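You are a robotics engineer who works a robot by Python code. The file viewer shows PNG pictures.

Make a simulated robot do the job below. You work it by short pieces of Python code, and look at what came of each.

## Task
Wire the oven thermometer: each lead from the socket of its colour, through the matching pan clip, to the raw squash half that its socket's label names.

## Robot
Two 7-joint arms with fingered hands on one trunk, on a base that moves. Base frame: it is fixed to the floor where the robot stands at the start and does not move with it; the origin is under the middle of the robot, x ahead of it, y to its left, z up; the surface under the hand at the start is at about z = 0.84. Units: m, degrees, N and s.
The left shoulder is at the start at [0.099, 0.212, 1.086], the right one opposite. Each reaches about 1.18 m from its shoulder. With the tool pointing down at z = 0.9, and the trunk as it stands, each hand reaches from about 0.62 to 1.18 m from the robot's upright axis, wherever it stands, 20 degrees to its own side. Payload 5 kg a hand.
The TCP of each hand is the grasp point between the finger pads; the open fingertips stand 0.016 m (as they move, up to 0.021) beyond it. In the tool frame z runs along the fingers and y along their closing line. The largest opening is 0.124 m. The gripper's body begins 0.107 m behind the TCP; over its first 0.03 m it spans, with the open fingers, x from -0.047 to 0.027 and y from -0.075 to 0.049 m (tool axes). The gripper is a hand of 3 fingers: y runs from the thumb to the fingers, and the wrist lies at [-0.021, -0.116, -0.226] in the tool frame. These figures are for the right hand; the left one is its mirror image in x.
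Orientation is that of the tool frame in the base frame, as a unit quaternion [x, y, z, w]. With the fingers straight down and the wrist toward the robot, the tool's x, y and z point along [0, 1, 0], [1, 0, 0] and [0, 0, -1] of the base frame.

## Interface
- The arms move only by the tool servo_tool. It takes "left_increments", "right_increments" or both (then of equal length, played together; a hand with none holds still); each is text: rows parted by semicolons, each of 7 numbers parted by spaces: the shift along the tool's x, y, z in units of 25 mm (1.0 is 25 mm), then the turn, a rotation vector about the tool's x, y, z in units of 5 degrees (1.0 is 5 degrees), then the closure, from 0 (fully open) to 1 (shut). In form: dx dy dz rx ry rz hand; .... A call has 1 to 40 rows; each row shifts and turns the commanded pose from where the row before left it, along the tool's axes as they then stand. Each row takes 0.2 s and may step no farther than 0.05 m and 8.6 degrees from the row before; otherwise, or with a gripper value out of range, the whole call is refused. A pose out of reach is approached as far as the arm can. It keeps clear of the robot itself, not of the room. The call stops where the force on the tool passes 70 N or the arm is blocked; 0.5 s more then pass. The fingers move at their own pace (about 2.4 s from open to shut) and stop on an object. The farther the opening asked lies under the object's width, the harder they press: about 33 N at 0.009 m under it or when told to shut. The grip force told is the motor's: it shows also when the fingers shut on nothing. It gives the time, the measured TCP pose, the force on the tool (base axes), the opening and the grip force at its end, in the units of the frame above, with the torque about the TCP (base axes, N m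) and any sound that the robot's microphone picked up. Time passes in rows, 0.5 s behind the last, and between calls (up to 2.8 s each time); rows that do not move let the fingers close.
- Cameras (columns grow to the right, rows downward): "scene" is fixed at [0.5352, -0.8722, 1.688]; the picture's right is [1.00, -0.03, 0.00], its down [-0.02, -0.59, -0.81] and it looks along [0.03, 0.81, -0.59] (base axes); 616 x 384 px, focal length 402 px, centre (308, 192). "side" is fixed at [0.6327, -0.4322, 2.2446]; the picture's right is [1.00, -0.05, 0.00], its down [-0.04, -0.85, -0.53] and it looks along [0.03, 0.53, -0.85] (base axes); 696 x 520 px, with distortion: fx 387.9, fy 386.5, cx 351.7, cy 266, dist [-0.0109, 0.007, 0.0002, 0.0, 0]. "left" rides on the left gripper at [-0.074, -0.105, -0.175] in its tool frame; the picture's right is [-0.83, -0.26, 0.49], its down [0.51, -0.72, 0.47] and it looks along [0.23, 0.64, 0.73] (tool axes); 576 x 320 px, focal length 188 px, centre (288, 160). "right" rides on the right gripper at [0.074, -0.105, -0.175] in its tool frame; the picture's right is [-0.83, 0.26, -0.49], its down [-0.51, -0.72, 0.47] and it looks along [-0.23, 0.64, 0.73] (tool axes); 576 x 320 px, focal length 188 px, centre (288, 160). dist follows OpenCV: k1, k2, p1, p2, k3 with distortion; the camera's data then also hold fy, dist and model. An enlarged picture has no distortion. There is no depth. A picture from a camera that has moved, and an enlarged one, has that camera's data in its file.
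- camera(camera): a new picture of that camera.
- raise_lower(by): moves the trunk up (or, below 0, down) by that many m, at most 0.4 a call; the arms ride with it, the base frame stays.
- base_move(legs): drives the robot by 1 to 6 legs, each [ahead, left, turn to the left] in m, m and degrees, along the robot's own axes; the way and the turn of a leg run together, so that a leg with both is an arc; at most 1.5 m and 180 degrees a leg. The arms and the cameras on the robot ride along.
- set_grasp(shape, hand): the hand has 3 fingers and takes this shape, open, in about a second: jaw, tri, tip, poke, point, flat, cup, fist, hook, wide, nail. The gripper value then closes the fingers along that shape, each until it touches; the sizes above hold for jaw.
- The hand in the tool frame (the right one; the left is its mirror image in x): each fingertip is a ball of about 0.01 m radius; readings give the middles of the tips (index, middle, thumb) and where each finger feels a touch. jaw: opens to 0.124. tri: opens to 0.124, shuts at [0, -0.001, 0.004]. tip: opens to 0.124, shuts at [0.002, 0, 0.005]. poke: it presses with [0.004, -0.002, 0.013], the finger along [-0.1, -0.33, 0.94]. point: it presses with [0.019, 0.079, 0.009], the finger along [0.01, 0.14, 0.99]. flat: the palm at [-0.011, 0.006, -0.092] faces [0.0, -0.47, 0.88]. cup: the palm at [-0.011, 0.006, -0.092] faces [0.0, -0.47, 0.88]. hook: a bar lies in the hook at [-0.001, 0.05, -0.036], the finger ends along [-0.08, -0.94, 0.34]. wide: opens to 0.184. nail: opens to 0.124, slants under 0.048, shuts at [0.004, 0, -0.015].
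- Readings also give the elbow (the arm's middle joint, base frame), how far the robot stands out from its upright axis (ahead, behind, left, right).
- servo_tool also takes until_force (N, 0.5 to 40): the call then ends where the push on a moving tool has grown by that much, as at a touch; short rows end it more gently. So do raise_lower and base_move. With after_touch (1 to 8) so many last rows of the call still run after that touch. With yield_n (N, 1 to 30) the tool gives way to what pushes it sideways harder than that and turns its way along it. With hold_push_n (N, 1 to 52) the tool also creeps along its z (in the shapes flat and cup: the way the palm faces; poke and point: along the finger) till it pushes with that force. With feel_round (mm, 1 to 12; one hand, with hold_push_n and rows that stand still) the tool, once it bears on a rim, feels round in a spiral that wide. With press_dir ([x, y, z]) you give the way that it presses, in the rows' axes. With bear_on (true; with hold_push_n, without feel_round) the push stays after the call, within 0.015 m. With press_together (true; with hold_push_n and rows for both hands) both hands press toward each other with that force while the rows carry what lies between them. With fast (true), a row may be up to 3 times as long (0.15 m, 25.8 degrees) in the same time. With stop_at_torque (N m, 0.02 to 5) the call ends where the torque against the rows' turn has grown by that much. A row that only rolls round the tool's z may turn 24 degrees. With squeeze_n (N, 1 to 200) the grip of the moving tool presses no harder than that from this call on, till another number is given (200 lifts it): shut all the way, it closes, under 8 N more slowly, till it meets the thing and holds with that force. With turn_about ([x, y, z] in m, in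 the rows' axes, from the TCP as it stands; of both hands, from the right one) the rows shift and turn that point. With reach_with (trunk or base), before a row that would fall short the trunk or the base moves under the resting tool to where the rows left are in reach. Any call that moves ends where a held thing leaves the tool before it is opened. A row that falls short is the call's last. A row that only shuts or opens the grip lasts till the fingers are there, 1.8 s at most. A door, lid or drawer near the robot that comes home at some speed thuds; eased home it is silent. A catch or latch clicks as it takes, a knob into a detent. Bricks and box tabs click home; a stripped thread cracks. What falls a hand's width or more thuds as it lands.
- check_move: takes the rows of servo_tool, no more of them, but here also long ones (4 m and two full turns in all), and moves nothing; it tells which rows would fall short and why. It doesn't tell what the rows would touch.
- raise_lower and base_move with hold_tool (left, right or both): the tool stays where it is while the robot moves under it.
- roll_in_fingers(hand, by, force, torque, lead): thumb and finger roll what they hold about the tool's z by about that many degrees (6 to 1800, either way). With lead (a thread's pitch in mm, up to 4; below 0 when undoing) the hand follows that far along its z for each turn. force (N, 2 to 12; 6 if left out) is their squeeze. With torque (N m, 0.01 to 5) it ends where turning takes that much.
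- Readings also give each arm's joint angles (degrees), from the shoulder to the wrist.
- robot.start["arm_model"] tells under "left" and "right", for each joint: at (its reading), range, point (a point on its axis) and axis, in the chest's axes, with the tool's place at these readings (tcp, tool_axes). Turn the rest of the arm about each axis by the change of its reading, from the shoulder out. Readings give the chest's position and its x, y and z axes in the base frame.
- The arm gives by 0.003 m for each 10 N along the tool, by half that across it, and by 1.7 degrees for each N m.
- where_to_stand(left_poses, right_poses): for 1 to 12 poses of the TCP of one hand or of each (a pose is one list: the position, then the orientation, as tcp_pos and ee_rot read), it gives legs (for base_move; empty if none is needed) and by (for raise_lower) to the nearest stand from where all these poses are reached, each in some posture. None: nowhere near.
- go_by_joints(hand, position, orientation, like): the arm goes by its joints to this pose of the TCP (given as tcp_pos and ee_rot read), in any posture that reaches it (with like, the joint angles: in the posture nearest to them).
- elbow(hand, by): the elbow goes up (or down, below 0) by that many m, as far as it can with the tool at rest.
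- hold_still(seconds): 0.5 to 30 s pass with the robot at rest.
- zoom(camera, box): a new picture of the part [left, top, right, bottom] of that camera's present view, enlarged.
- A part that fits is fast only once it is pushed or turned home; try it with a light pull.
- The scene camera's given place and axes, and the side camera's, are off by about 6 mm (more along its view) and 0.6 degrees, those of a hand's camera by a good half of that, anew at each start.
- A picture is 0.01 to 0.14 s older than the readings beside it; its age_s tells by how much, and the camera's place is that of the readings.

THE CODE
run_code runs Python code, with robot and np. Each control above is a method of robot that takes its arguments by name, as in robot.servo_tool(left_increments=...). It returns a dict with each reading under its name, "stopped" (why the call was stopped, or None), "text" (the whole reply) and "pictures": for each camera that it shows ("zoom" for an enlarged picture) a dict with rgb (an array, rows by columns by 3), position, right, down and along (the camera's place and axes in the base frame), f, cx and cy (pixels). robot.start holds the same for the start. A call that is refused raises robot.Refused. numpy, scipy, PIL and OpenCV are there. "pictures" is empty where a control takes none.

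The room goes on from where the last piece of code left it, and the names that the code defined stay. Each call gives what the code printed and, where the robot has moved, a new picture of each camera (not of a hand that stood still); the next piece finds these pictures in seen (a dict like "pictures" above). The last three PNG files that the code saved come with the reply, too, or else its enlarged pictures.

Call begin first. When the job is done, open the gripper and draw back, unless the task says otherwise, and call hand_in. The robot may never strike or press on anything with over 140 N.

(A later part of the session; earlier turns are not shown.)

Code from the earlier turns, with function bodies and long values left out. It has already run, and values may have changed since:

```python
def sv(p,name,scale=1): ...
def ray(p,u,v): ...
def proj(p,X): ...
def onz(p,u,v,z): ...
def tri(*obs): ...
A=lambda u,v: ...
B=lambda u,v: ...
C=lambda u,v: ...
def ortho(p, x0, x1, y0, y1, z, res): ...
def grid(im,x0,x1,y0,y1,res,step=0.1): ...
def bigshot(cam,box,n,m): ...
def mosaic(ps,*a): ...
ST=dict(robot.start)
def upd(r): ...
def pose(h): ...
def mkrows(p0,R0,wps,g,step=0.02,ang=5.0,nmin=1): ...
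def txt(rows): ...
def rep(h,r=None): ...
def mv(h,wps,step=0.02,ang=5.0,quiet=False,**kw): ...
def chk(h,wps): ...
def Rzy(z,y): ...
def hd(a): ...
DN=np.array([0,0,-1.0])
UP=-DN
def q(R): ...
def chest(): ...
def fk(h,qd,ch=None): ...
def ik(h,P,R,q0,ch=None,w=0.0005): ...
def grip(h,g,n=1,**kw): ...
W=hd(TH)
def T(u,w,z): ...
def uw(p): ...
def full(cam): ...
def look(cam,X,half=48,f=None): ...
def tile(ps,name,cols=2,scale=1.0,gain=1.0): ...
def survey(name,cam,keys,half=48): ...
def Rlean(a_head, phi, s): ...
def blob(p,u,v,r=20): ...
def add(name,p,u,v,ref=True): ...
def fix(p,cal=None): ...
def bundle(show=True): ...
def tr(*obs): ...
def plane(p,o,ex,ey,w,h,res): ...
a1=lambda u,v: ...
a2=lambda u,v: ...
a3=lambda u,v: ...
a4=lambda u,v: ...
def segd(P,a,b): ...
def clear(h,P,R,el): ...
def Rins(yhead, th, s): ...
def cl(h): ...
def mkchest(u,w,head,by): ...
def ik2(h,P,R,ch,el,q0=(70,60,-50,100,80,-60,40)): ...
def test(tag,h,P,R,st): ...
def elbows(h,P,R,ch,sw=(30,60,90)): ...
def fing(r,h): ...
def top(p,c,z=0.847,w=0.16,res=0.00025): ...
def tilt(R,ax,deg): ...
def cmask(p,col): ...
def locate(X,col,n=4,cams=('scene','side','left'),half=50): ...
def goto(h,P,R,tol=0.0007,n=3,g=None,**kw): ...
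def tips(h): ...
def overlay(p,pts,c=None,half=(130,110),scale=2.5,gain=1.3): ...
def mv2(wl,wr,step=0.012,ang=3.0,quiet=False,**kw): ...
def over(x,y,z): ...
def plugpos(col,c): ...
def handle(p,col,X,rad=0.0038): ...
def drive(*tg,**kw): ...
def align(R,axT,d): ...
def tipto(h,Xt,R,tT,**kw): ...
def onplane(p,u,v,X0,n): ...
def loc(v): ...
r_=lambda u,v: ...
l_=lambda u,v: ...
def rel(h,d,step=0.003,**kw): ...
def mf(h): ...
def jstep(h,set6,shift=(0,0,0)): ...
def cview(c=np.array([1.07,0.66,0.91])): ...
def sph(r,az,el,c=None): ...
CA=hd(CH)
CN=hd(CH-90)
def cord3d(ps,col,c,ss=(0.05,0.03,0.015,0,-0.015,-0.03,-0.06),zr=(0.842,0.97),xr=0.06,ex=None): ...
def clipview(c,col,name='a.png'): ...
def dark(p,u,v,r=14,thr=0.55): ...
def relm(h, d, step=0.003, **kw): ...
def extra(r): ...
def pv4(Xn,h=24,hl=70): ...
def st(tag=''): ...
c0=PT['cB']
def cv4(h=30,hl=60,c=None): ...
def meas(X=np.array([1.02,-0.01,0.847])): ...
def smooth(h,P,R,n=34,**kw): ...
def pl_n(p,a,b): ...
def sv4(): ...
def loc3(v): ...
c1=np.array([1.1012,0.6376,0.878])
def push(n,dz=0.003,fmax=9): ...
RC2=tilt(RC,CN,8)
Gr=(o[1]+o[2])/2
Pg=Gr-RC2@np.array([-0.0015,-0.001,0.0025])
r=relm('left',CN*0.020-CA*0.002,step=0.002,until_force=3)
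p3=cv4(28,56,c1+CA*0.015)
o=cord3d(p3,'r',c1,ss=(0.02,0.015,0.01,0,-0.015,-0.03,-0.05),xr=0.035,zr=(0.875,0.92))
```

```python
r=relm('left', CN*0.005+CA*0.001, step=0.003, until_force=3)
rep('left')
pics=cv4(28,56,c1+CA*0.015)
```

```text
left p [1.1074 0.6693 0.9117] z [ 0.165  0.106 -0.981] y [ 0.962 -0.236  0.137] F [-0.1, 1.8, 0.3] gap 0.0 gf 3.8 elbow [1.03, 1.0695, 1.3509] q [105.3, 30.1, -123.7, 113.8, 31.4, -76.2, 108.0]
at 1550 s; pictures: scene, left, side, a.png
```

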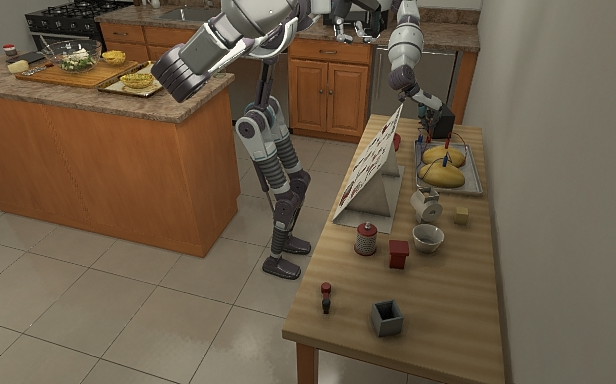

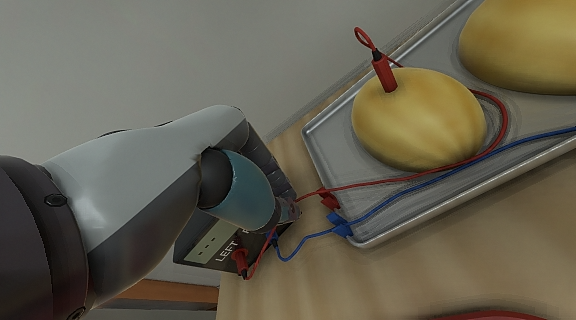

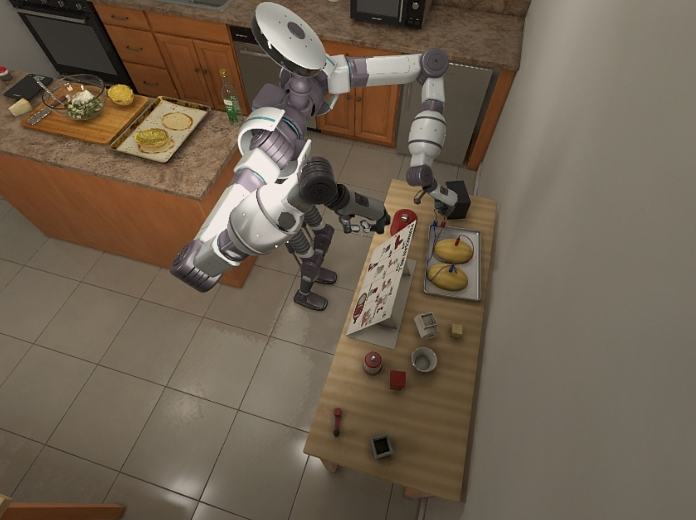

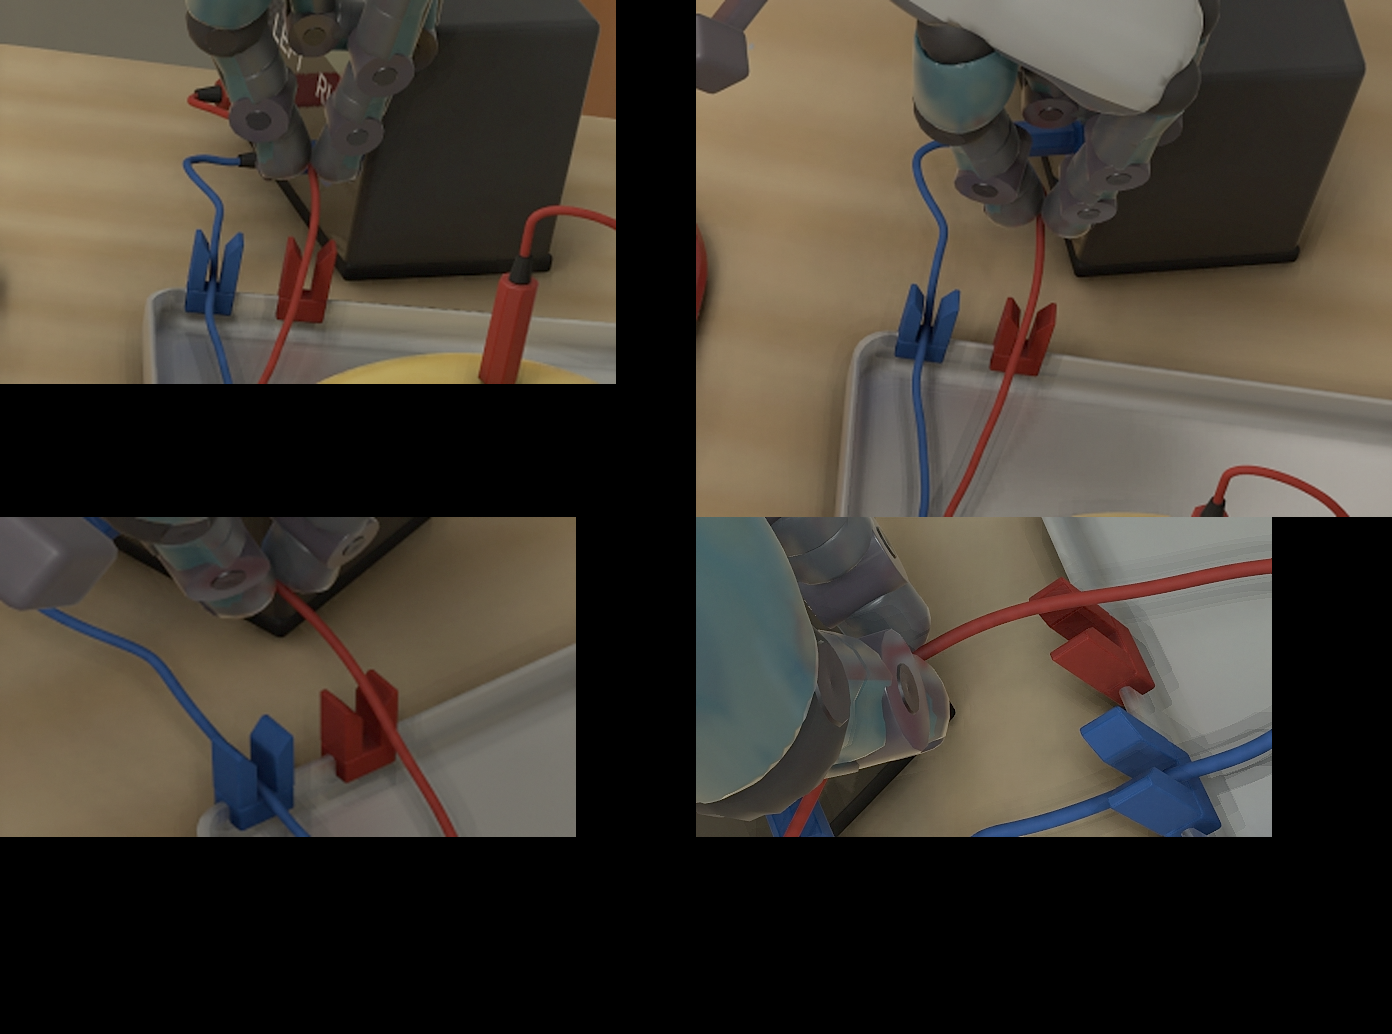

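```python
cord3d(pics,'r',c1,ss=(0.015,0.007,0,-0.007,-0.015,-0.03),xr=0.025,zr=(0.85,0.93))
r=relm('left', DN*0.015, step=0.003, until_force=3)
rep('left',r)
pics=cv4(28,56,c1+CA*0.015)
cord3d(pics,'r',c1,ss=(0.015,-0.015,-0.03),xr=0.025,zr=(0.85,0.93))
```

```text
s +0.015 across -1.5 mm z 0.9035 cost 0.5
s +0.007 across -0.5 mm z 0.8995 cost 0.5
s +0.000 across -1.0 mm z 0.8990 cost 1.0
s -0.007 across -4.0 mm z 0.9055 cost 4.1
s -0.015 across -9.0 mm z 0.9045 cost 6.0
s -0.030 across -2.5 mm z 0.8650 cost 5.3
left p [1.1074 0.6699 0.8973] z [ 0.165  0.106 -0.981] y [ 0.962 -0.236  0.137] F [0.0, 1.7, 0.2] gap 0.0 gf 4.0 elbow [1.0335, 1.0601, 1.3381] q [104.6, 29.6, -124.4, 112.9, 30.3, -75.8, 108.9]
s +0.015 across -1.0 mm z 0.8890 cost 0.6
s -0.015 across +2.0 mm z 0.8565 cost 4.6
s -0.030 across -2.5 mm z 0.8615 cost 1.6
at 1551 s; pictures: scene, left, side, a.png
```

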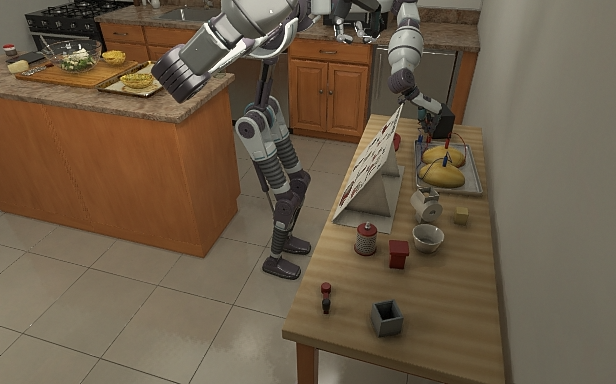

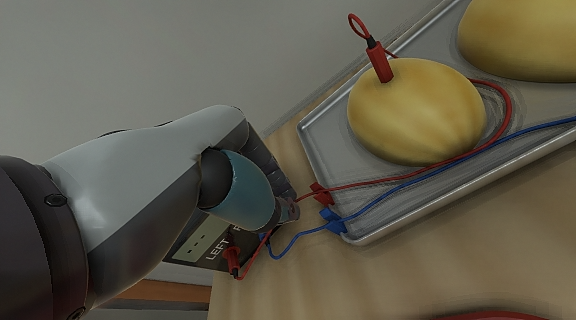

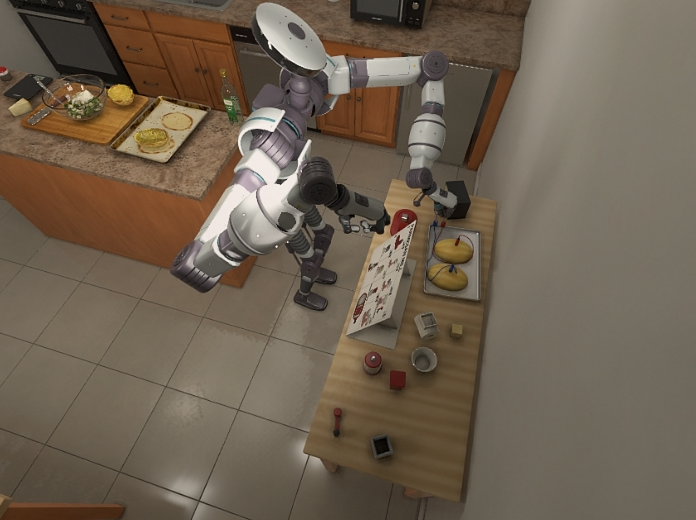

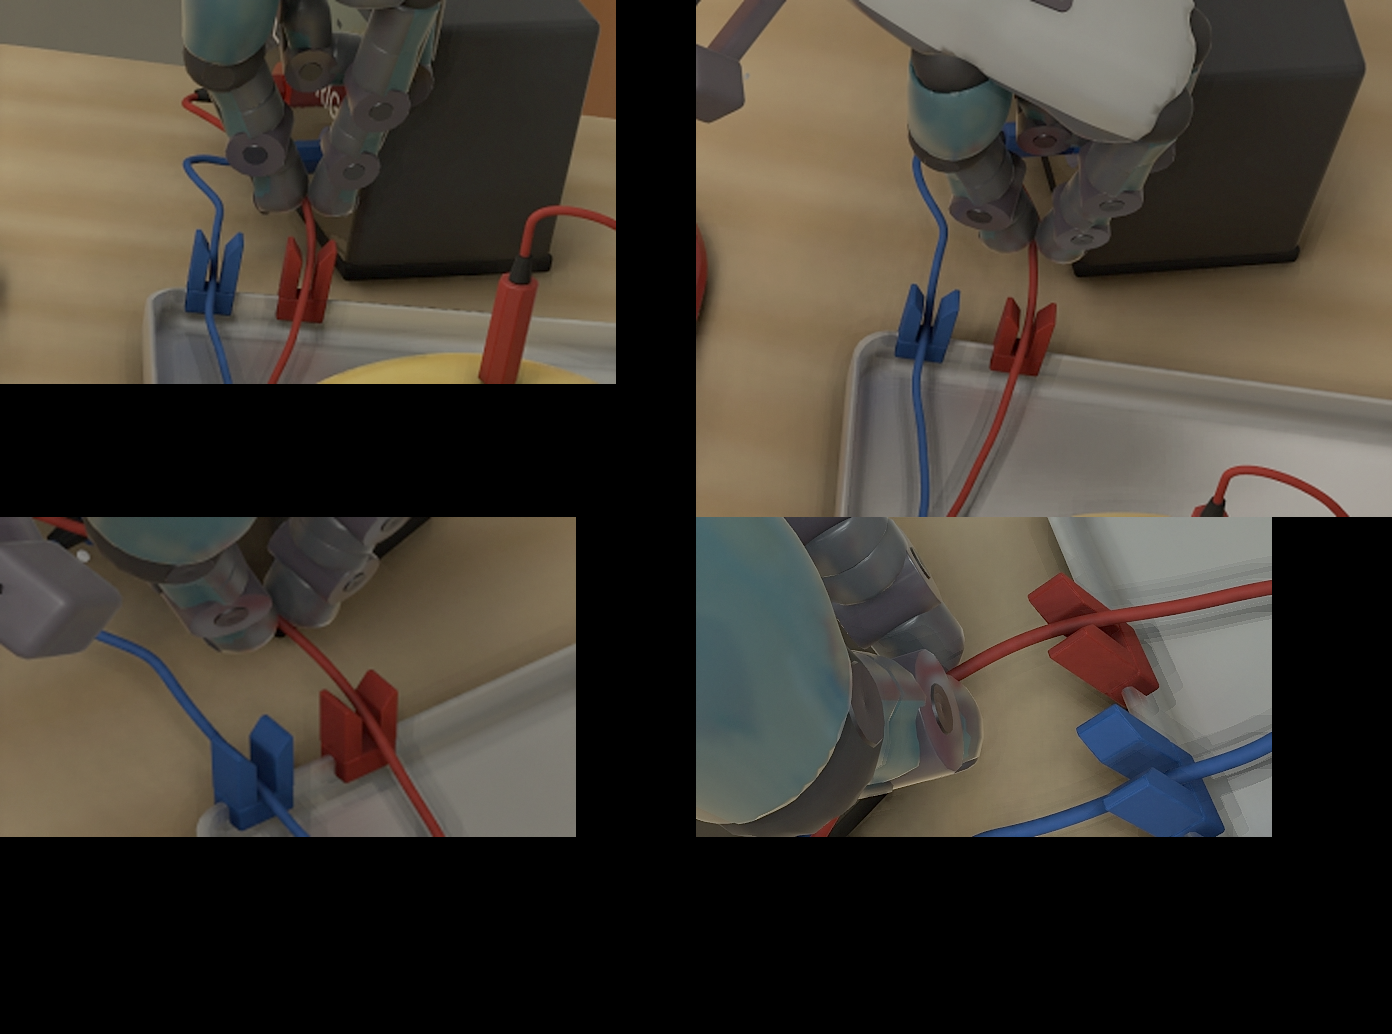

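```python
r=relm('left', DN*0.012+np.array([0,0.0015,0]), step=0.003, until_force=3)
rep('left',r); print(mf('left'))
pics=cv4(28,56,c1+CA*0.015)
cord3d(pics,'r',c1,ss=(0.015,-0.015,-0.03),xr=0.025,zr=(0.85,0.93))
```

```text
left p [1.107  0.6715 0.8847] z [ 0.165  0.106 -0.981] y [ 0.962 -0.236  0.137] F [0.2, 0.6, 0.8] gap 0.0 gf 2.8 elbow [1.0291, 1.0614, 1.3333] q [103.7, 29.3, -125.2, 112.2, 29.3, -75.2, 109.6]
[-0.2   0.27  0.01]
s +0.015 across -0.5 mm z 0.8765 cost 0.7
s -0.015 across -0.5 mm z 0.8545 cost 2.6
s -0.030 across -4.5 mm z 0.8570 cost 0.8
at 1554 s; pictures: scene, left, side, a.png
```

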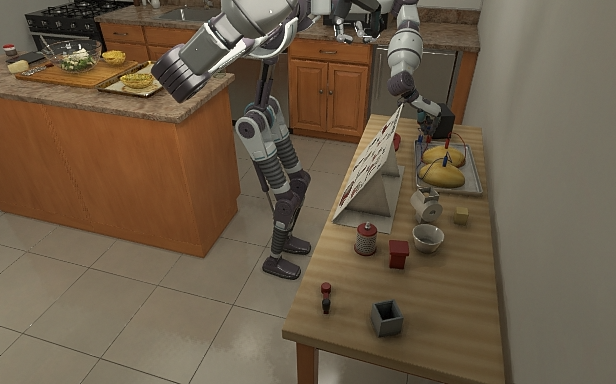

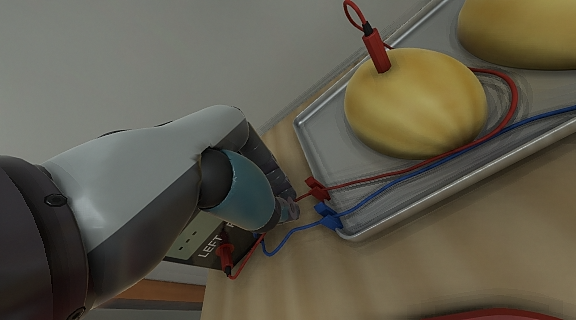

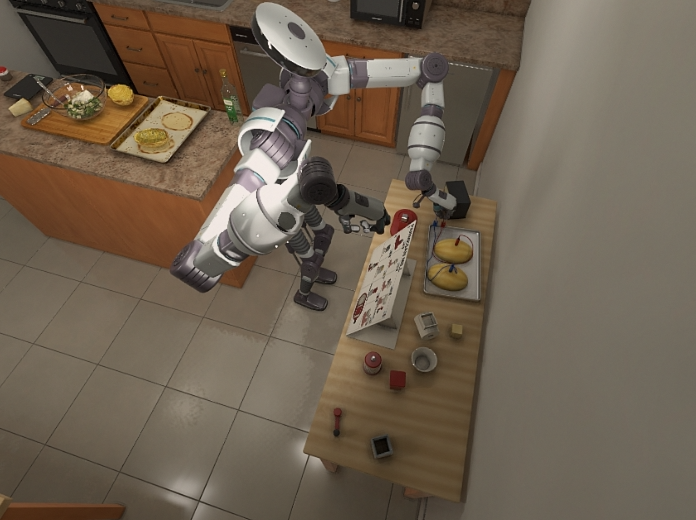

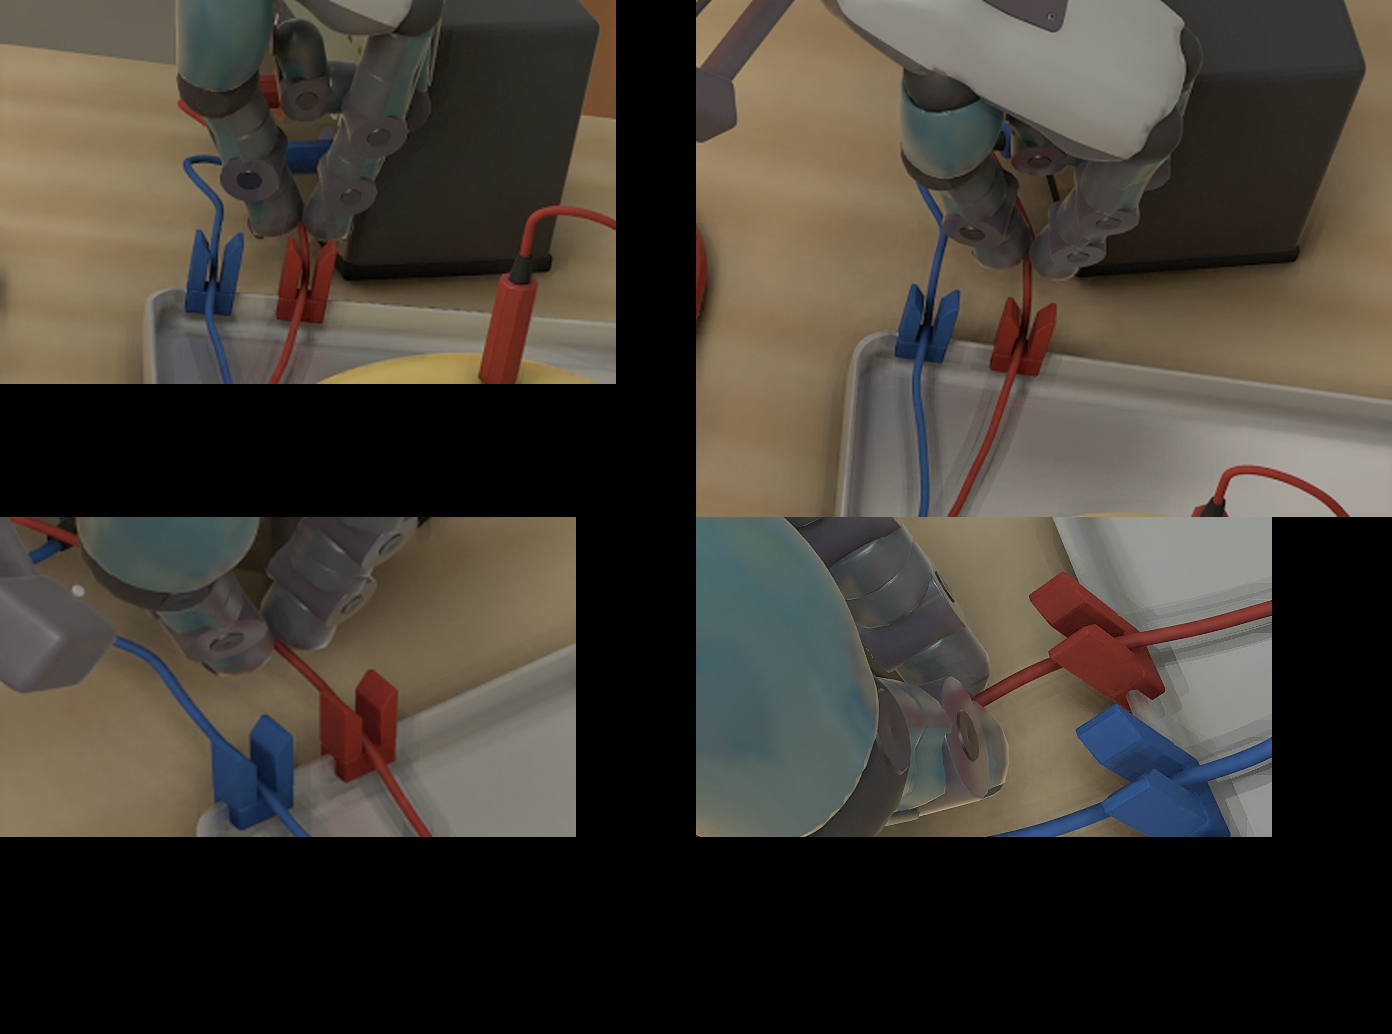

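```python
r=relm('left', DN*0.012, step=0.002, until_force=3)
rep('left',r); print(mf('left'))
pics=cv4(28,56,c1+CA*0.015)
cord3d(pics,'r',c1,ss=(0.015,-0.015,-0.03),xr=0.025,zr=(0.85,0.93))
```

```text
left p [1.1068 0.6706 0.8737] z [ 0.165  0.106 -0.981] y [ 0.962 -0.236  0.137] F [0.0, 1.0, -0.3] gap 0.0 gf 2.9 elbow [1.0318, 1.0588, 1.3243] q [102.4, 29.1, -125.2, 111.3, 28.4, -75.1, 109.9]
[-0.27  0.79  0.14]
s +0.015 across -6.0 mm z 0.8755 cost 2.7
s -0.015 across +1.0 mm z 0.8555 cost 3.3
s -0.030 across -3.0 mm z 0.8610 cost 1.0
at 1556 s; pictures: scene, left, side, a.png
```

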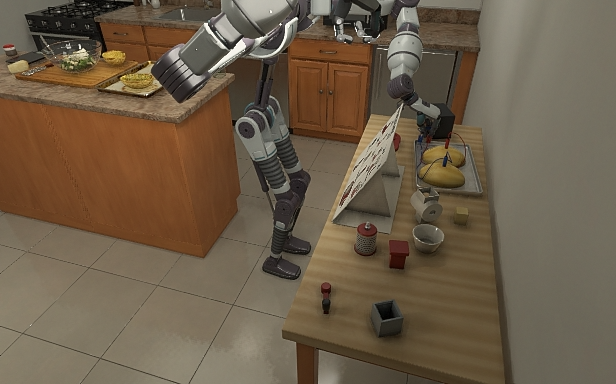

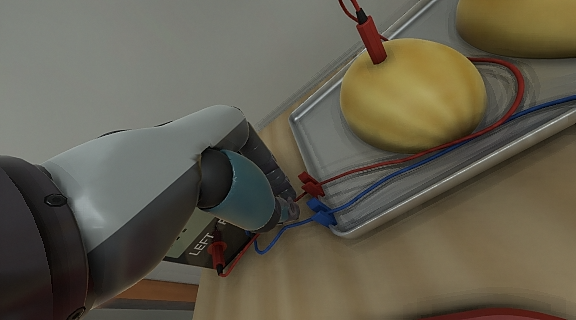

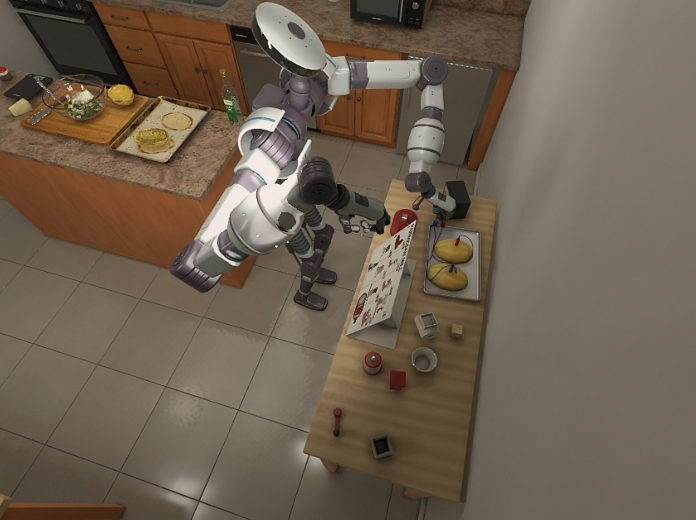

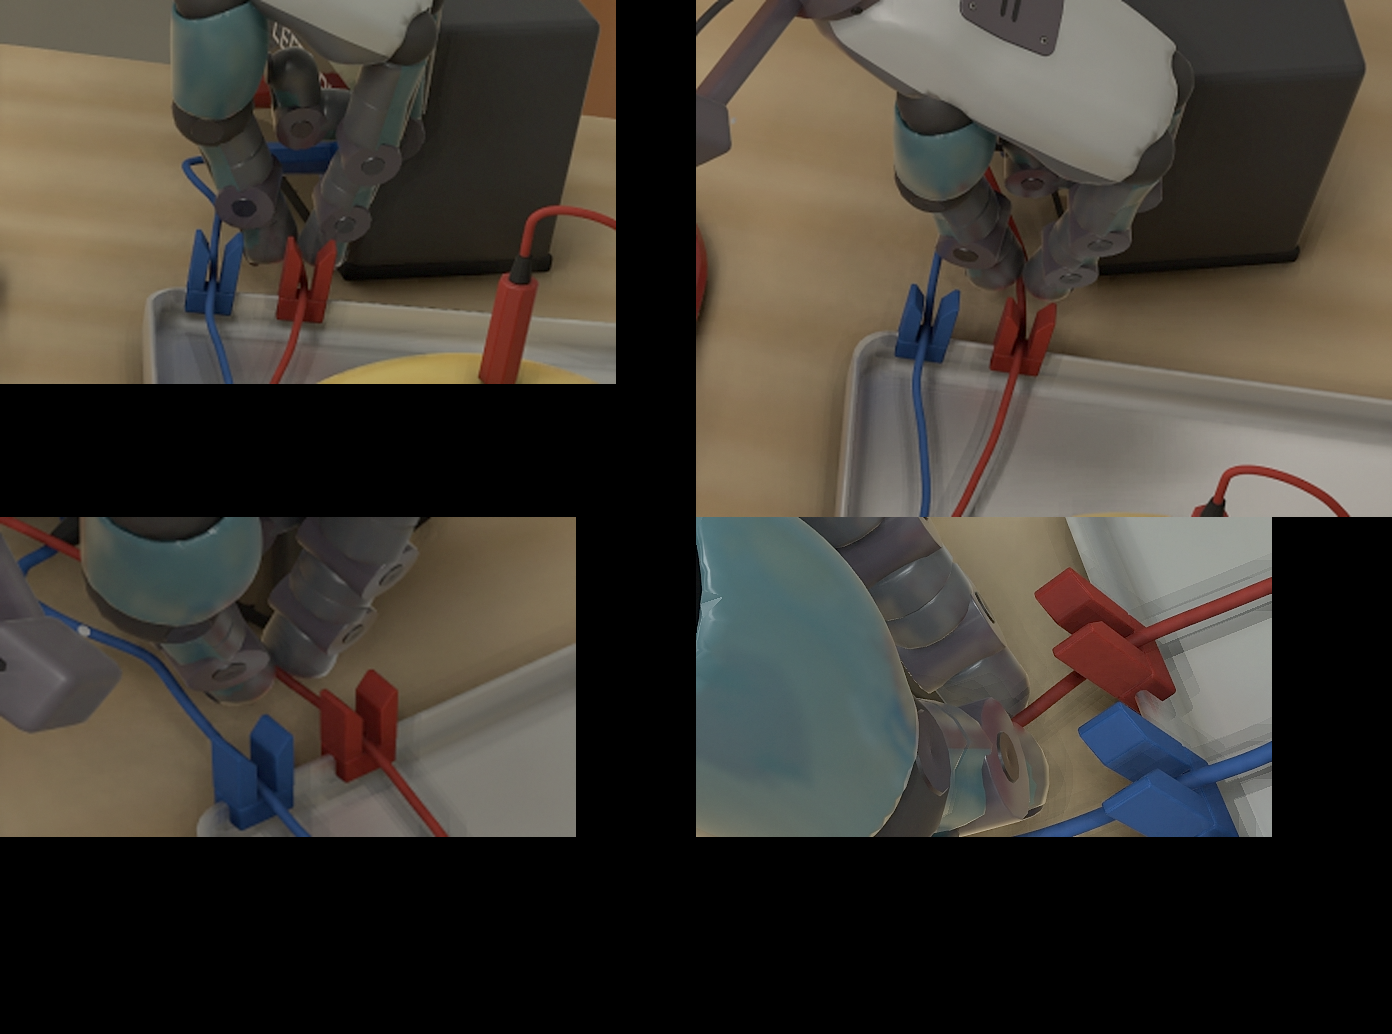

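```python
r=relm('left', DN*0.004+np.array([0,0.0012,0]), step=0.002, until_force=3)
rep('left',r); print(mf('left'))
for g in (0.95,0.9,0.86):
    r=grip('left',g,n=2); print(g, ST['left_force'], ST['left_finger_gap'], r.get('stopped'))
print(mf('left'))
pics=cv4(28,56,c1+CA*0.015)
cord3d(pics,'r',c1,ss=(0.015,-0.015,-0.03),xr=0.025,zr=(0.85,0.93))
```

```text
left p [1.1067 0.6719 0.8699] z [ 0.165  0.106 -0.981] y [ 0.962 -0.236  0.137] F [-0.6, -0.8, 1.0] gap 0.0 gf 2.6 elbow [1.0306, 1.0568, 1.3239] q [102.1, 29.1, -125.2, 111.1, 28.0, -75.0, 109.9]
[-0.38 -0.02  0.78]
0.95 [-0.6, -0.1, -0.2] 0.0078 None
0.9 [-0.4, -0.2, -0.4] 0.0132 None
0.86 [0.5, 0.1, 0.2] 0.0183 None
[ 0.38 -0.49  0.06]
s +0.015 across -5.0 mm z 0.8765 cost 0.9
s -0.015 across +1.0 mm z 0.8555 cost 3.2
s -0.030 across -3.0 mm z 0.8610 cost 0.8
at 1562 s; pictures: scene, left, side, a.png
```

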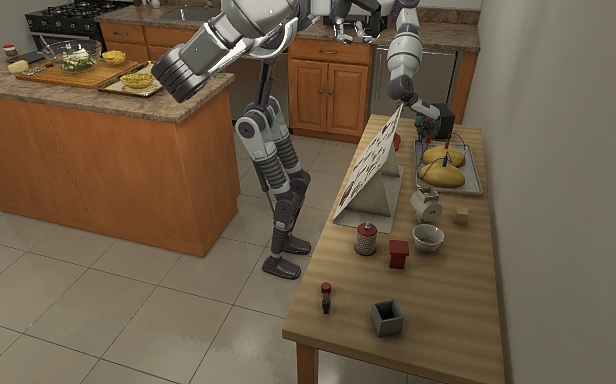

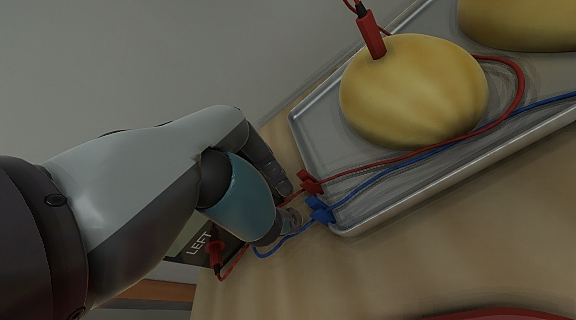

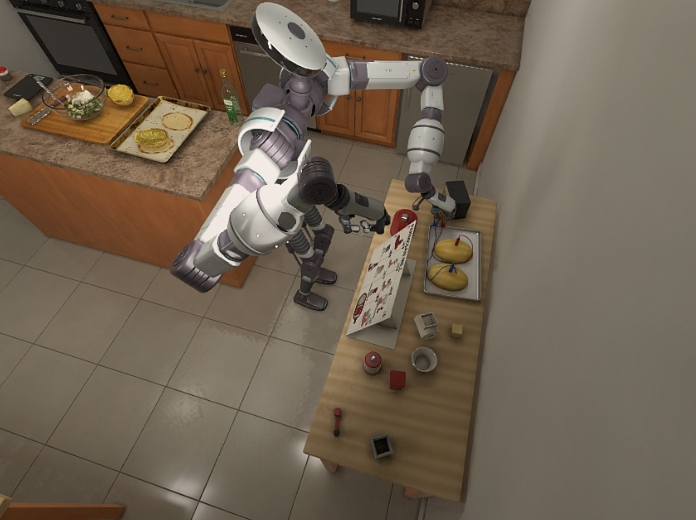

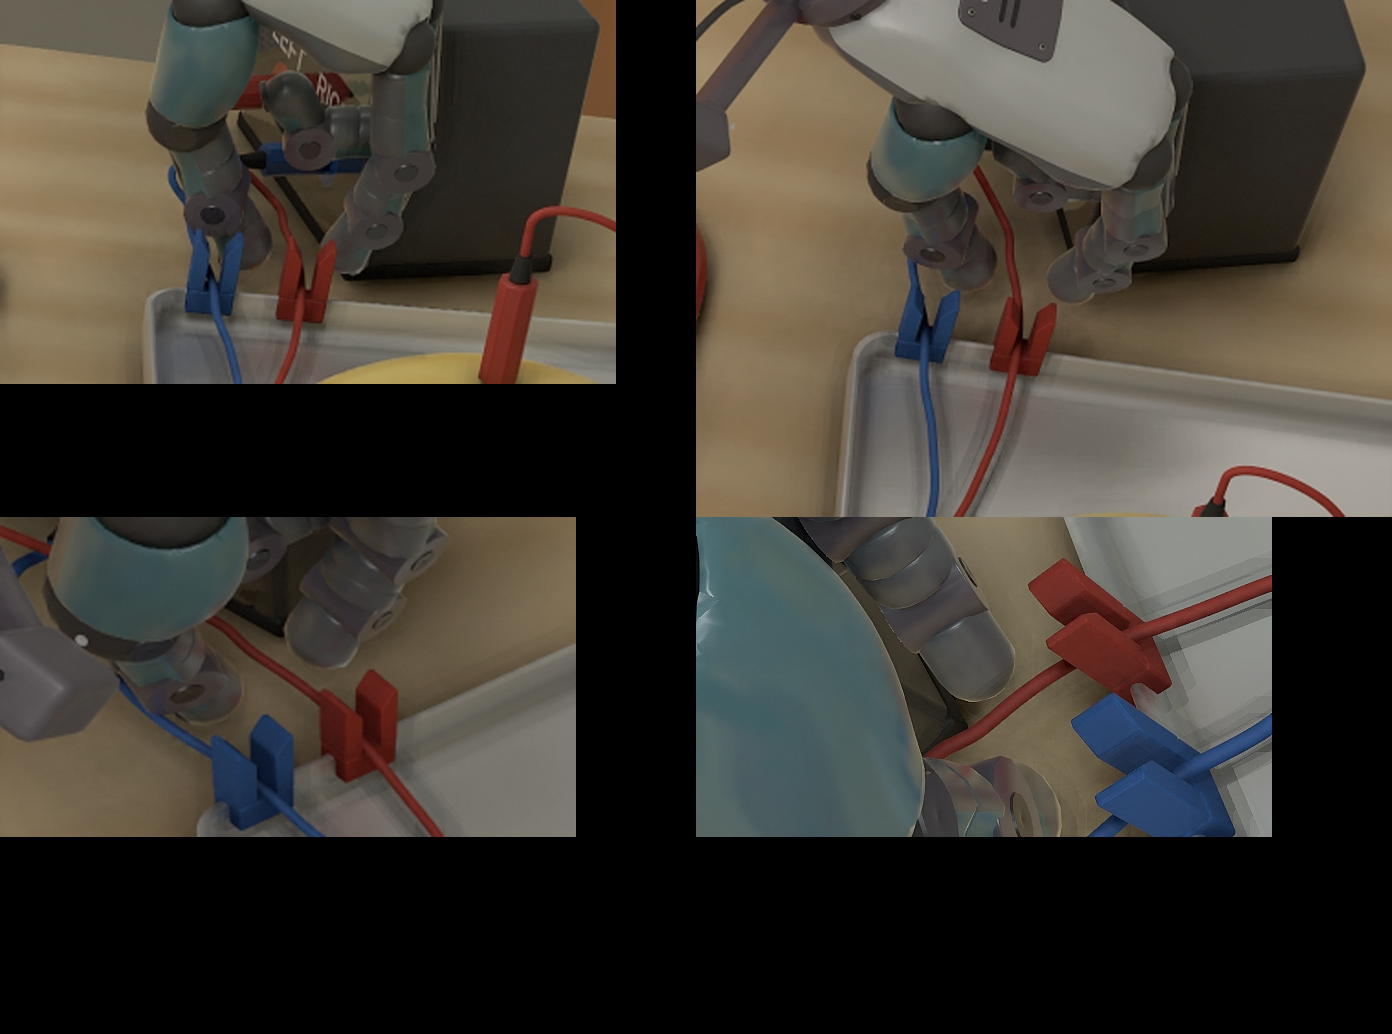

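```python
r=relm('left', UP*0.02, step=0.003, until_force=3)
rep('left',r)
r=relm('left', UP*0.04, step=0.005, until_force=3)
rep('left',r); print(mf('left'))
pics=cv4(28,56,(c1+c0)/2+CA*0.015)
cord3d(pics,'r',c1,ss=(0.03,0.015,-0.015,-0.03),xr=0.025,zr=(0.85,0.93))
cord3d(pics,'b',c0,ss=(0.03,0.015,-0.015,-0.03),xr=0.025,zr=(0.85,0.93))
```

```text
left p [1.1065 0.6703 0.8886] z [ 0.165  0.106 -0.981] y [ 0.962 -0.236  0.137] F [-0.6, 0.0, 0.1] gap 0.0192 gf 0.0 elbow [1.031, 1.0616, 1.336] q [104.0, 29.7, -124.7, 112.7, 29.5, -75.6, 109.2]
left p [1.1075 0.6728 0.9296] z [ 0.165  0.106 -0.981] y [ 0.962 -0.236  0.137] F [0.1, 0.1, 0.2] gap 0.0193 gf 0.1 elbow [1.0287, 1.0721, 1.3637] q [107.3, 30.9, -123.5, 115.2, 32.7, -76.5, 107.5]
[-0.09  0.16 -0.27]
s +0.030 across -9.0 mm z 0.8810 cost 0.9
s +0.015 across -5.0 mm z 0.8770 cost 1.3
s -0.015 across +1.0 mm z 0.8555 cost 3.1
s -0.030 across -3.0 mm z 0.8610 cost 1.0
s +0.030 across +1.5 mm z 0.8825 cost 1.1
s +0.015 across +1.0 mm z 0.8770 cost 1.1
s -0.015 across +5.0 mm z 0.8535 cost 2.6
s -0.030 across +3.5 mm z 0.8600 cost 1.5
at 1566 s; pictures: scene, left, side, a.png
```

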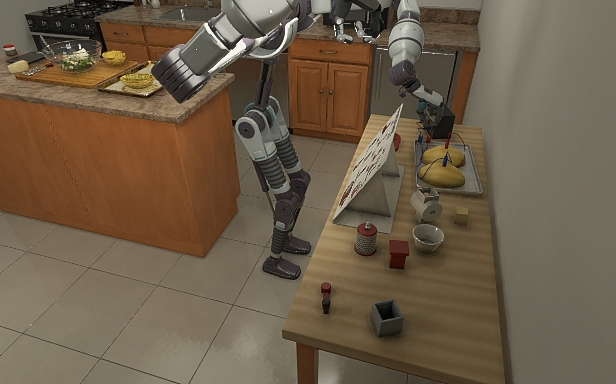

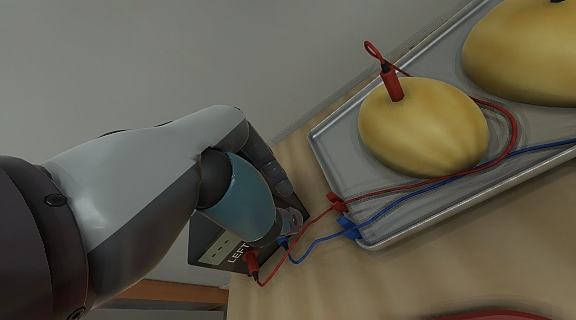

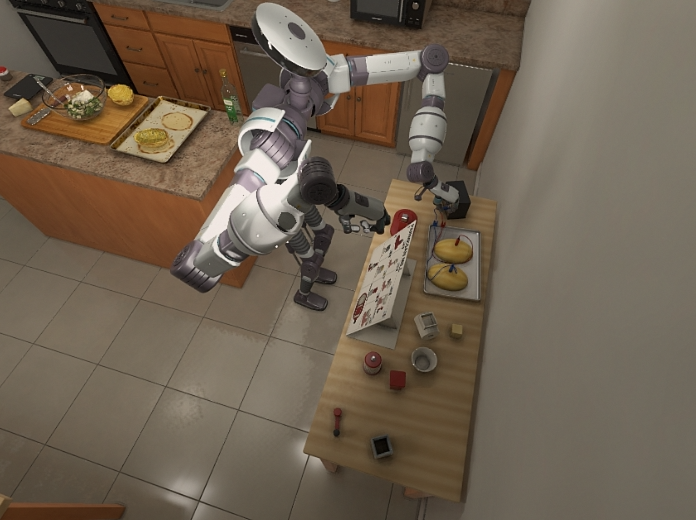

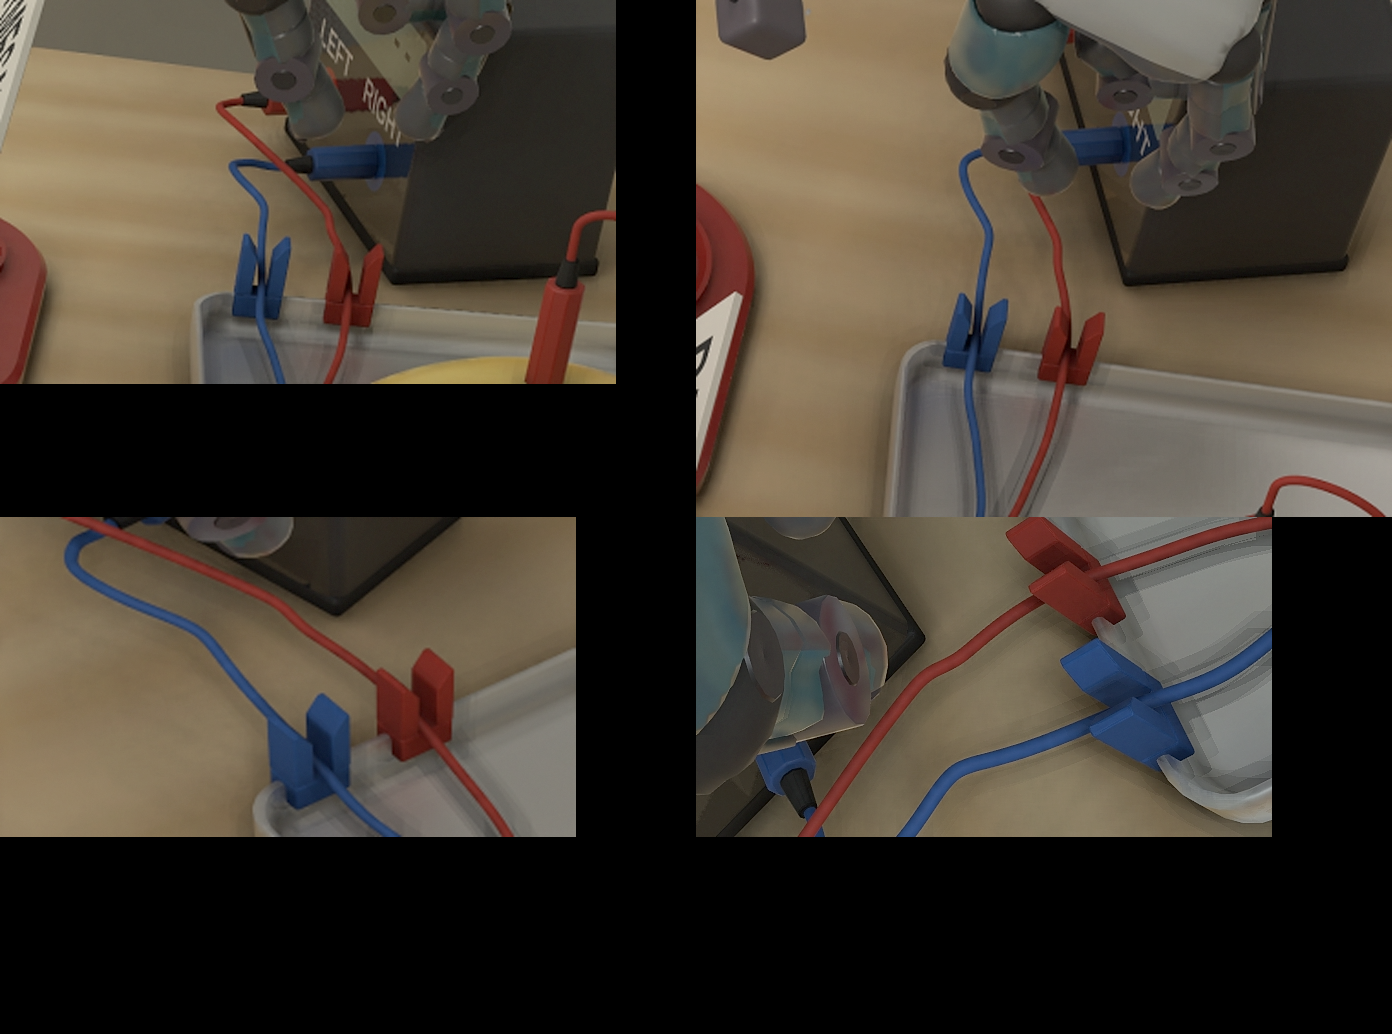

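```python
cm=(c0+c1)/2
print(c0,c1)
p3=[look('scene',cm+[0,0,0.005],12),look('side',cm+[0,0,0.005],12),look('right',cm+[0,0,0.005],14),look('left',cm+[0,0,0.005],36)]
tile(p3,'a.png',2,1.0,1.5)
```

```text
[1.0668 0.6473 0.878 ] [1.1012 0.6376 0.878 ]
at 1566 s; pictures: a.png
```

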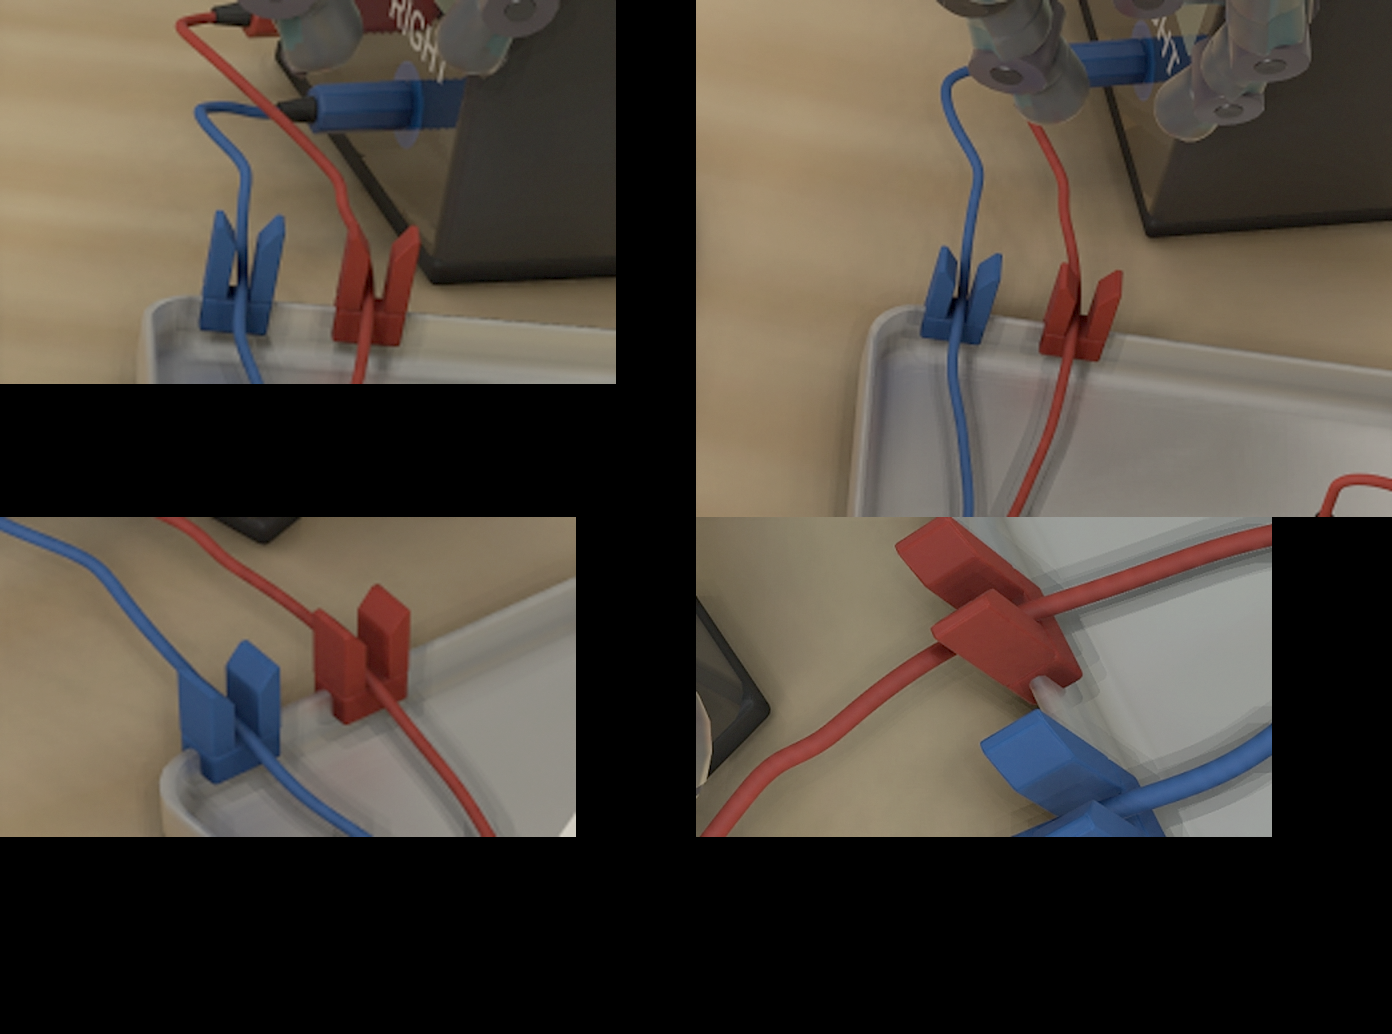

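```python
r=relm('left', UP*0.05, step=0.008, until_force=4)
rep('left',r)
r=relm('left', UP*0.08-W*0.03, step=0.015, until_force=6)
rep('left',r)
upd(robot.hold_still(seconds=5))
pl=np.array([1.115,0.753,0.875])
p3=[look('scene',pl,22),look('side',pl,22),look('right',pl,24),look('left',pl,50)]
tile(p3,'a.png',2,1.0,1.5)
sq=np.array([1.10,0.44,0.93])
p4=[look('scene',sq,48),look('side',sq,52),look('right',sq,70),look('left',sq,110)]
tile(p4,'b.png',2,1.0,1.3)
```

```text
left p [1.1074 0.6719 0.9782] z [ 0.168  0.103 -0.98 ] y [ 0.962 -0.233  0.14 ] F [0.5, 1.2, 0.9] gap 0.0193 gf 0.2 elbow [1.0252, 1.0854, 1.3932] q [111.0, 32.3, -121.6, 117.7, 36.9, -77.6, 105.0]
left p [1.0799 0.6817 1.059 ] z [ 0.166  0.101 -0.981] y [ 0.962 -0.236  0.139] F [-0.2, 0.4, 0.6] gap 0.0193 gf 0.0 elbow [1.0137, 1.1057, 1.4429] q [117.8, 34.7, -118.6, 124.8, 43.9, -81.7, 103.3]
at 1578 s; pictures: scene, left, side, a.png, b.png
```

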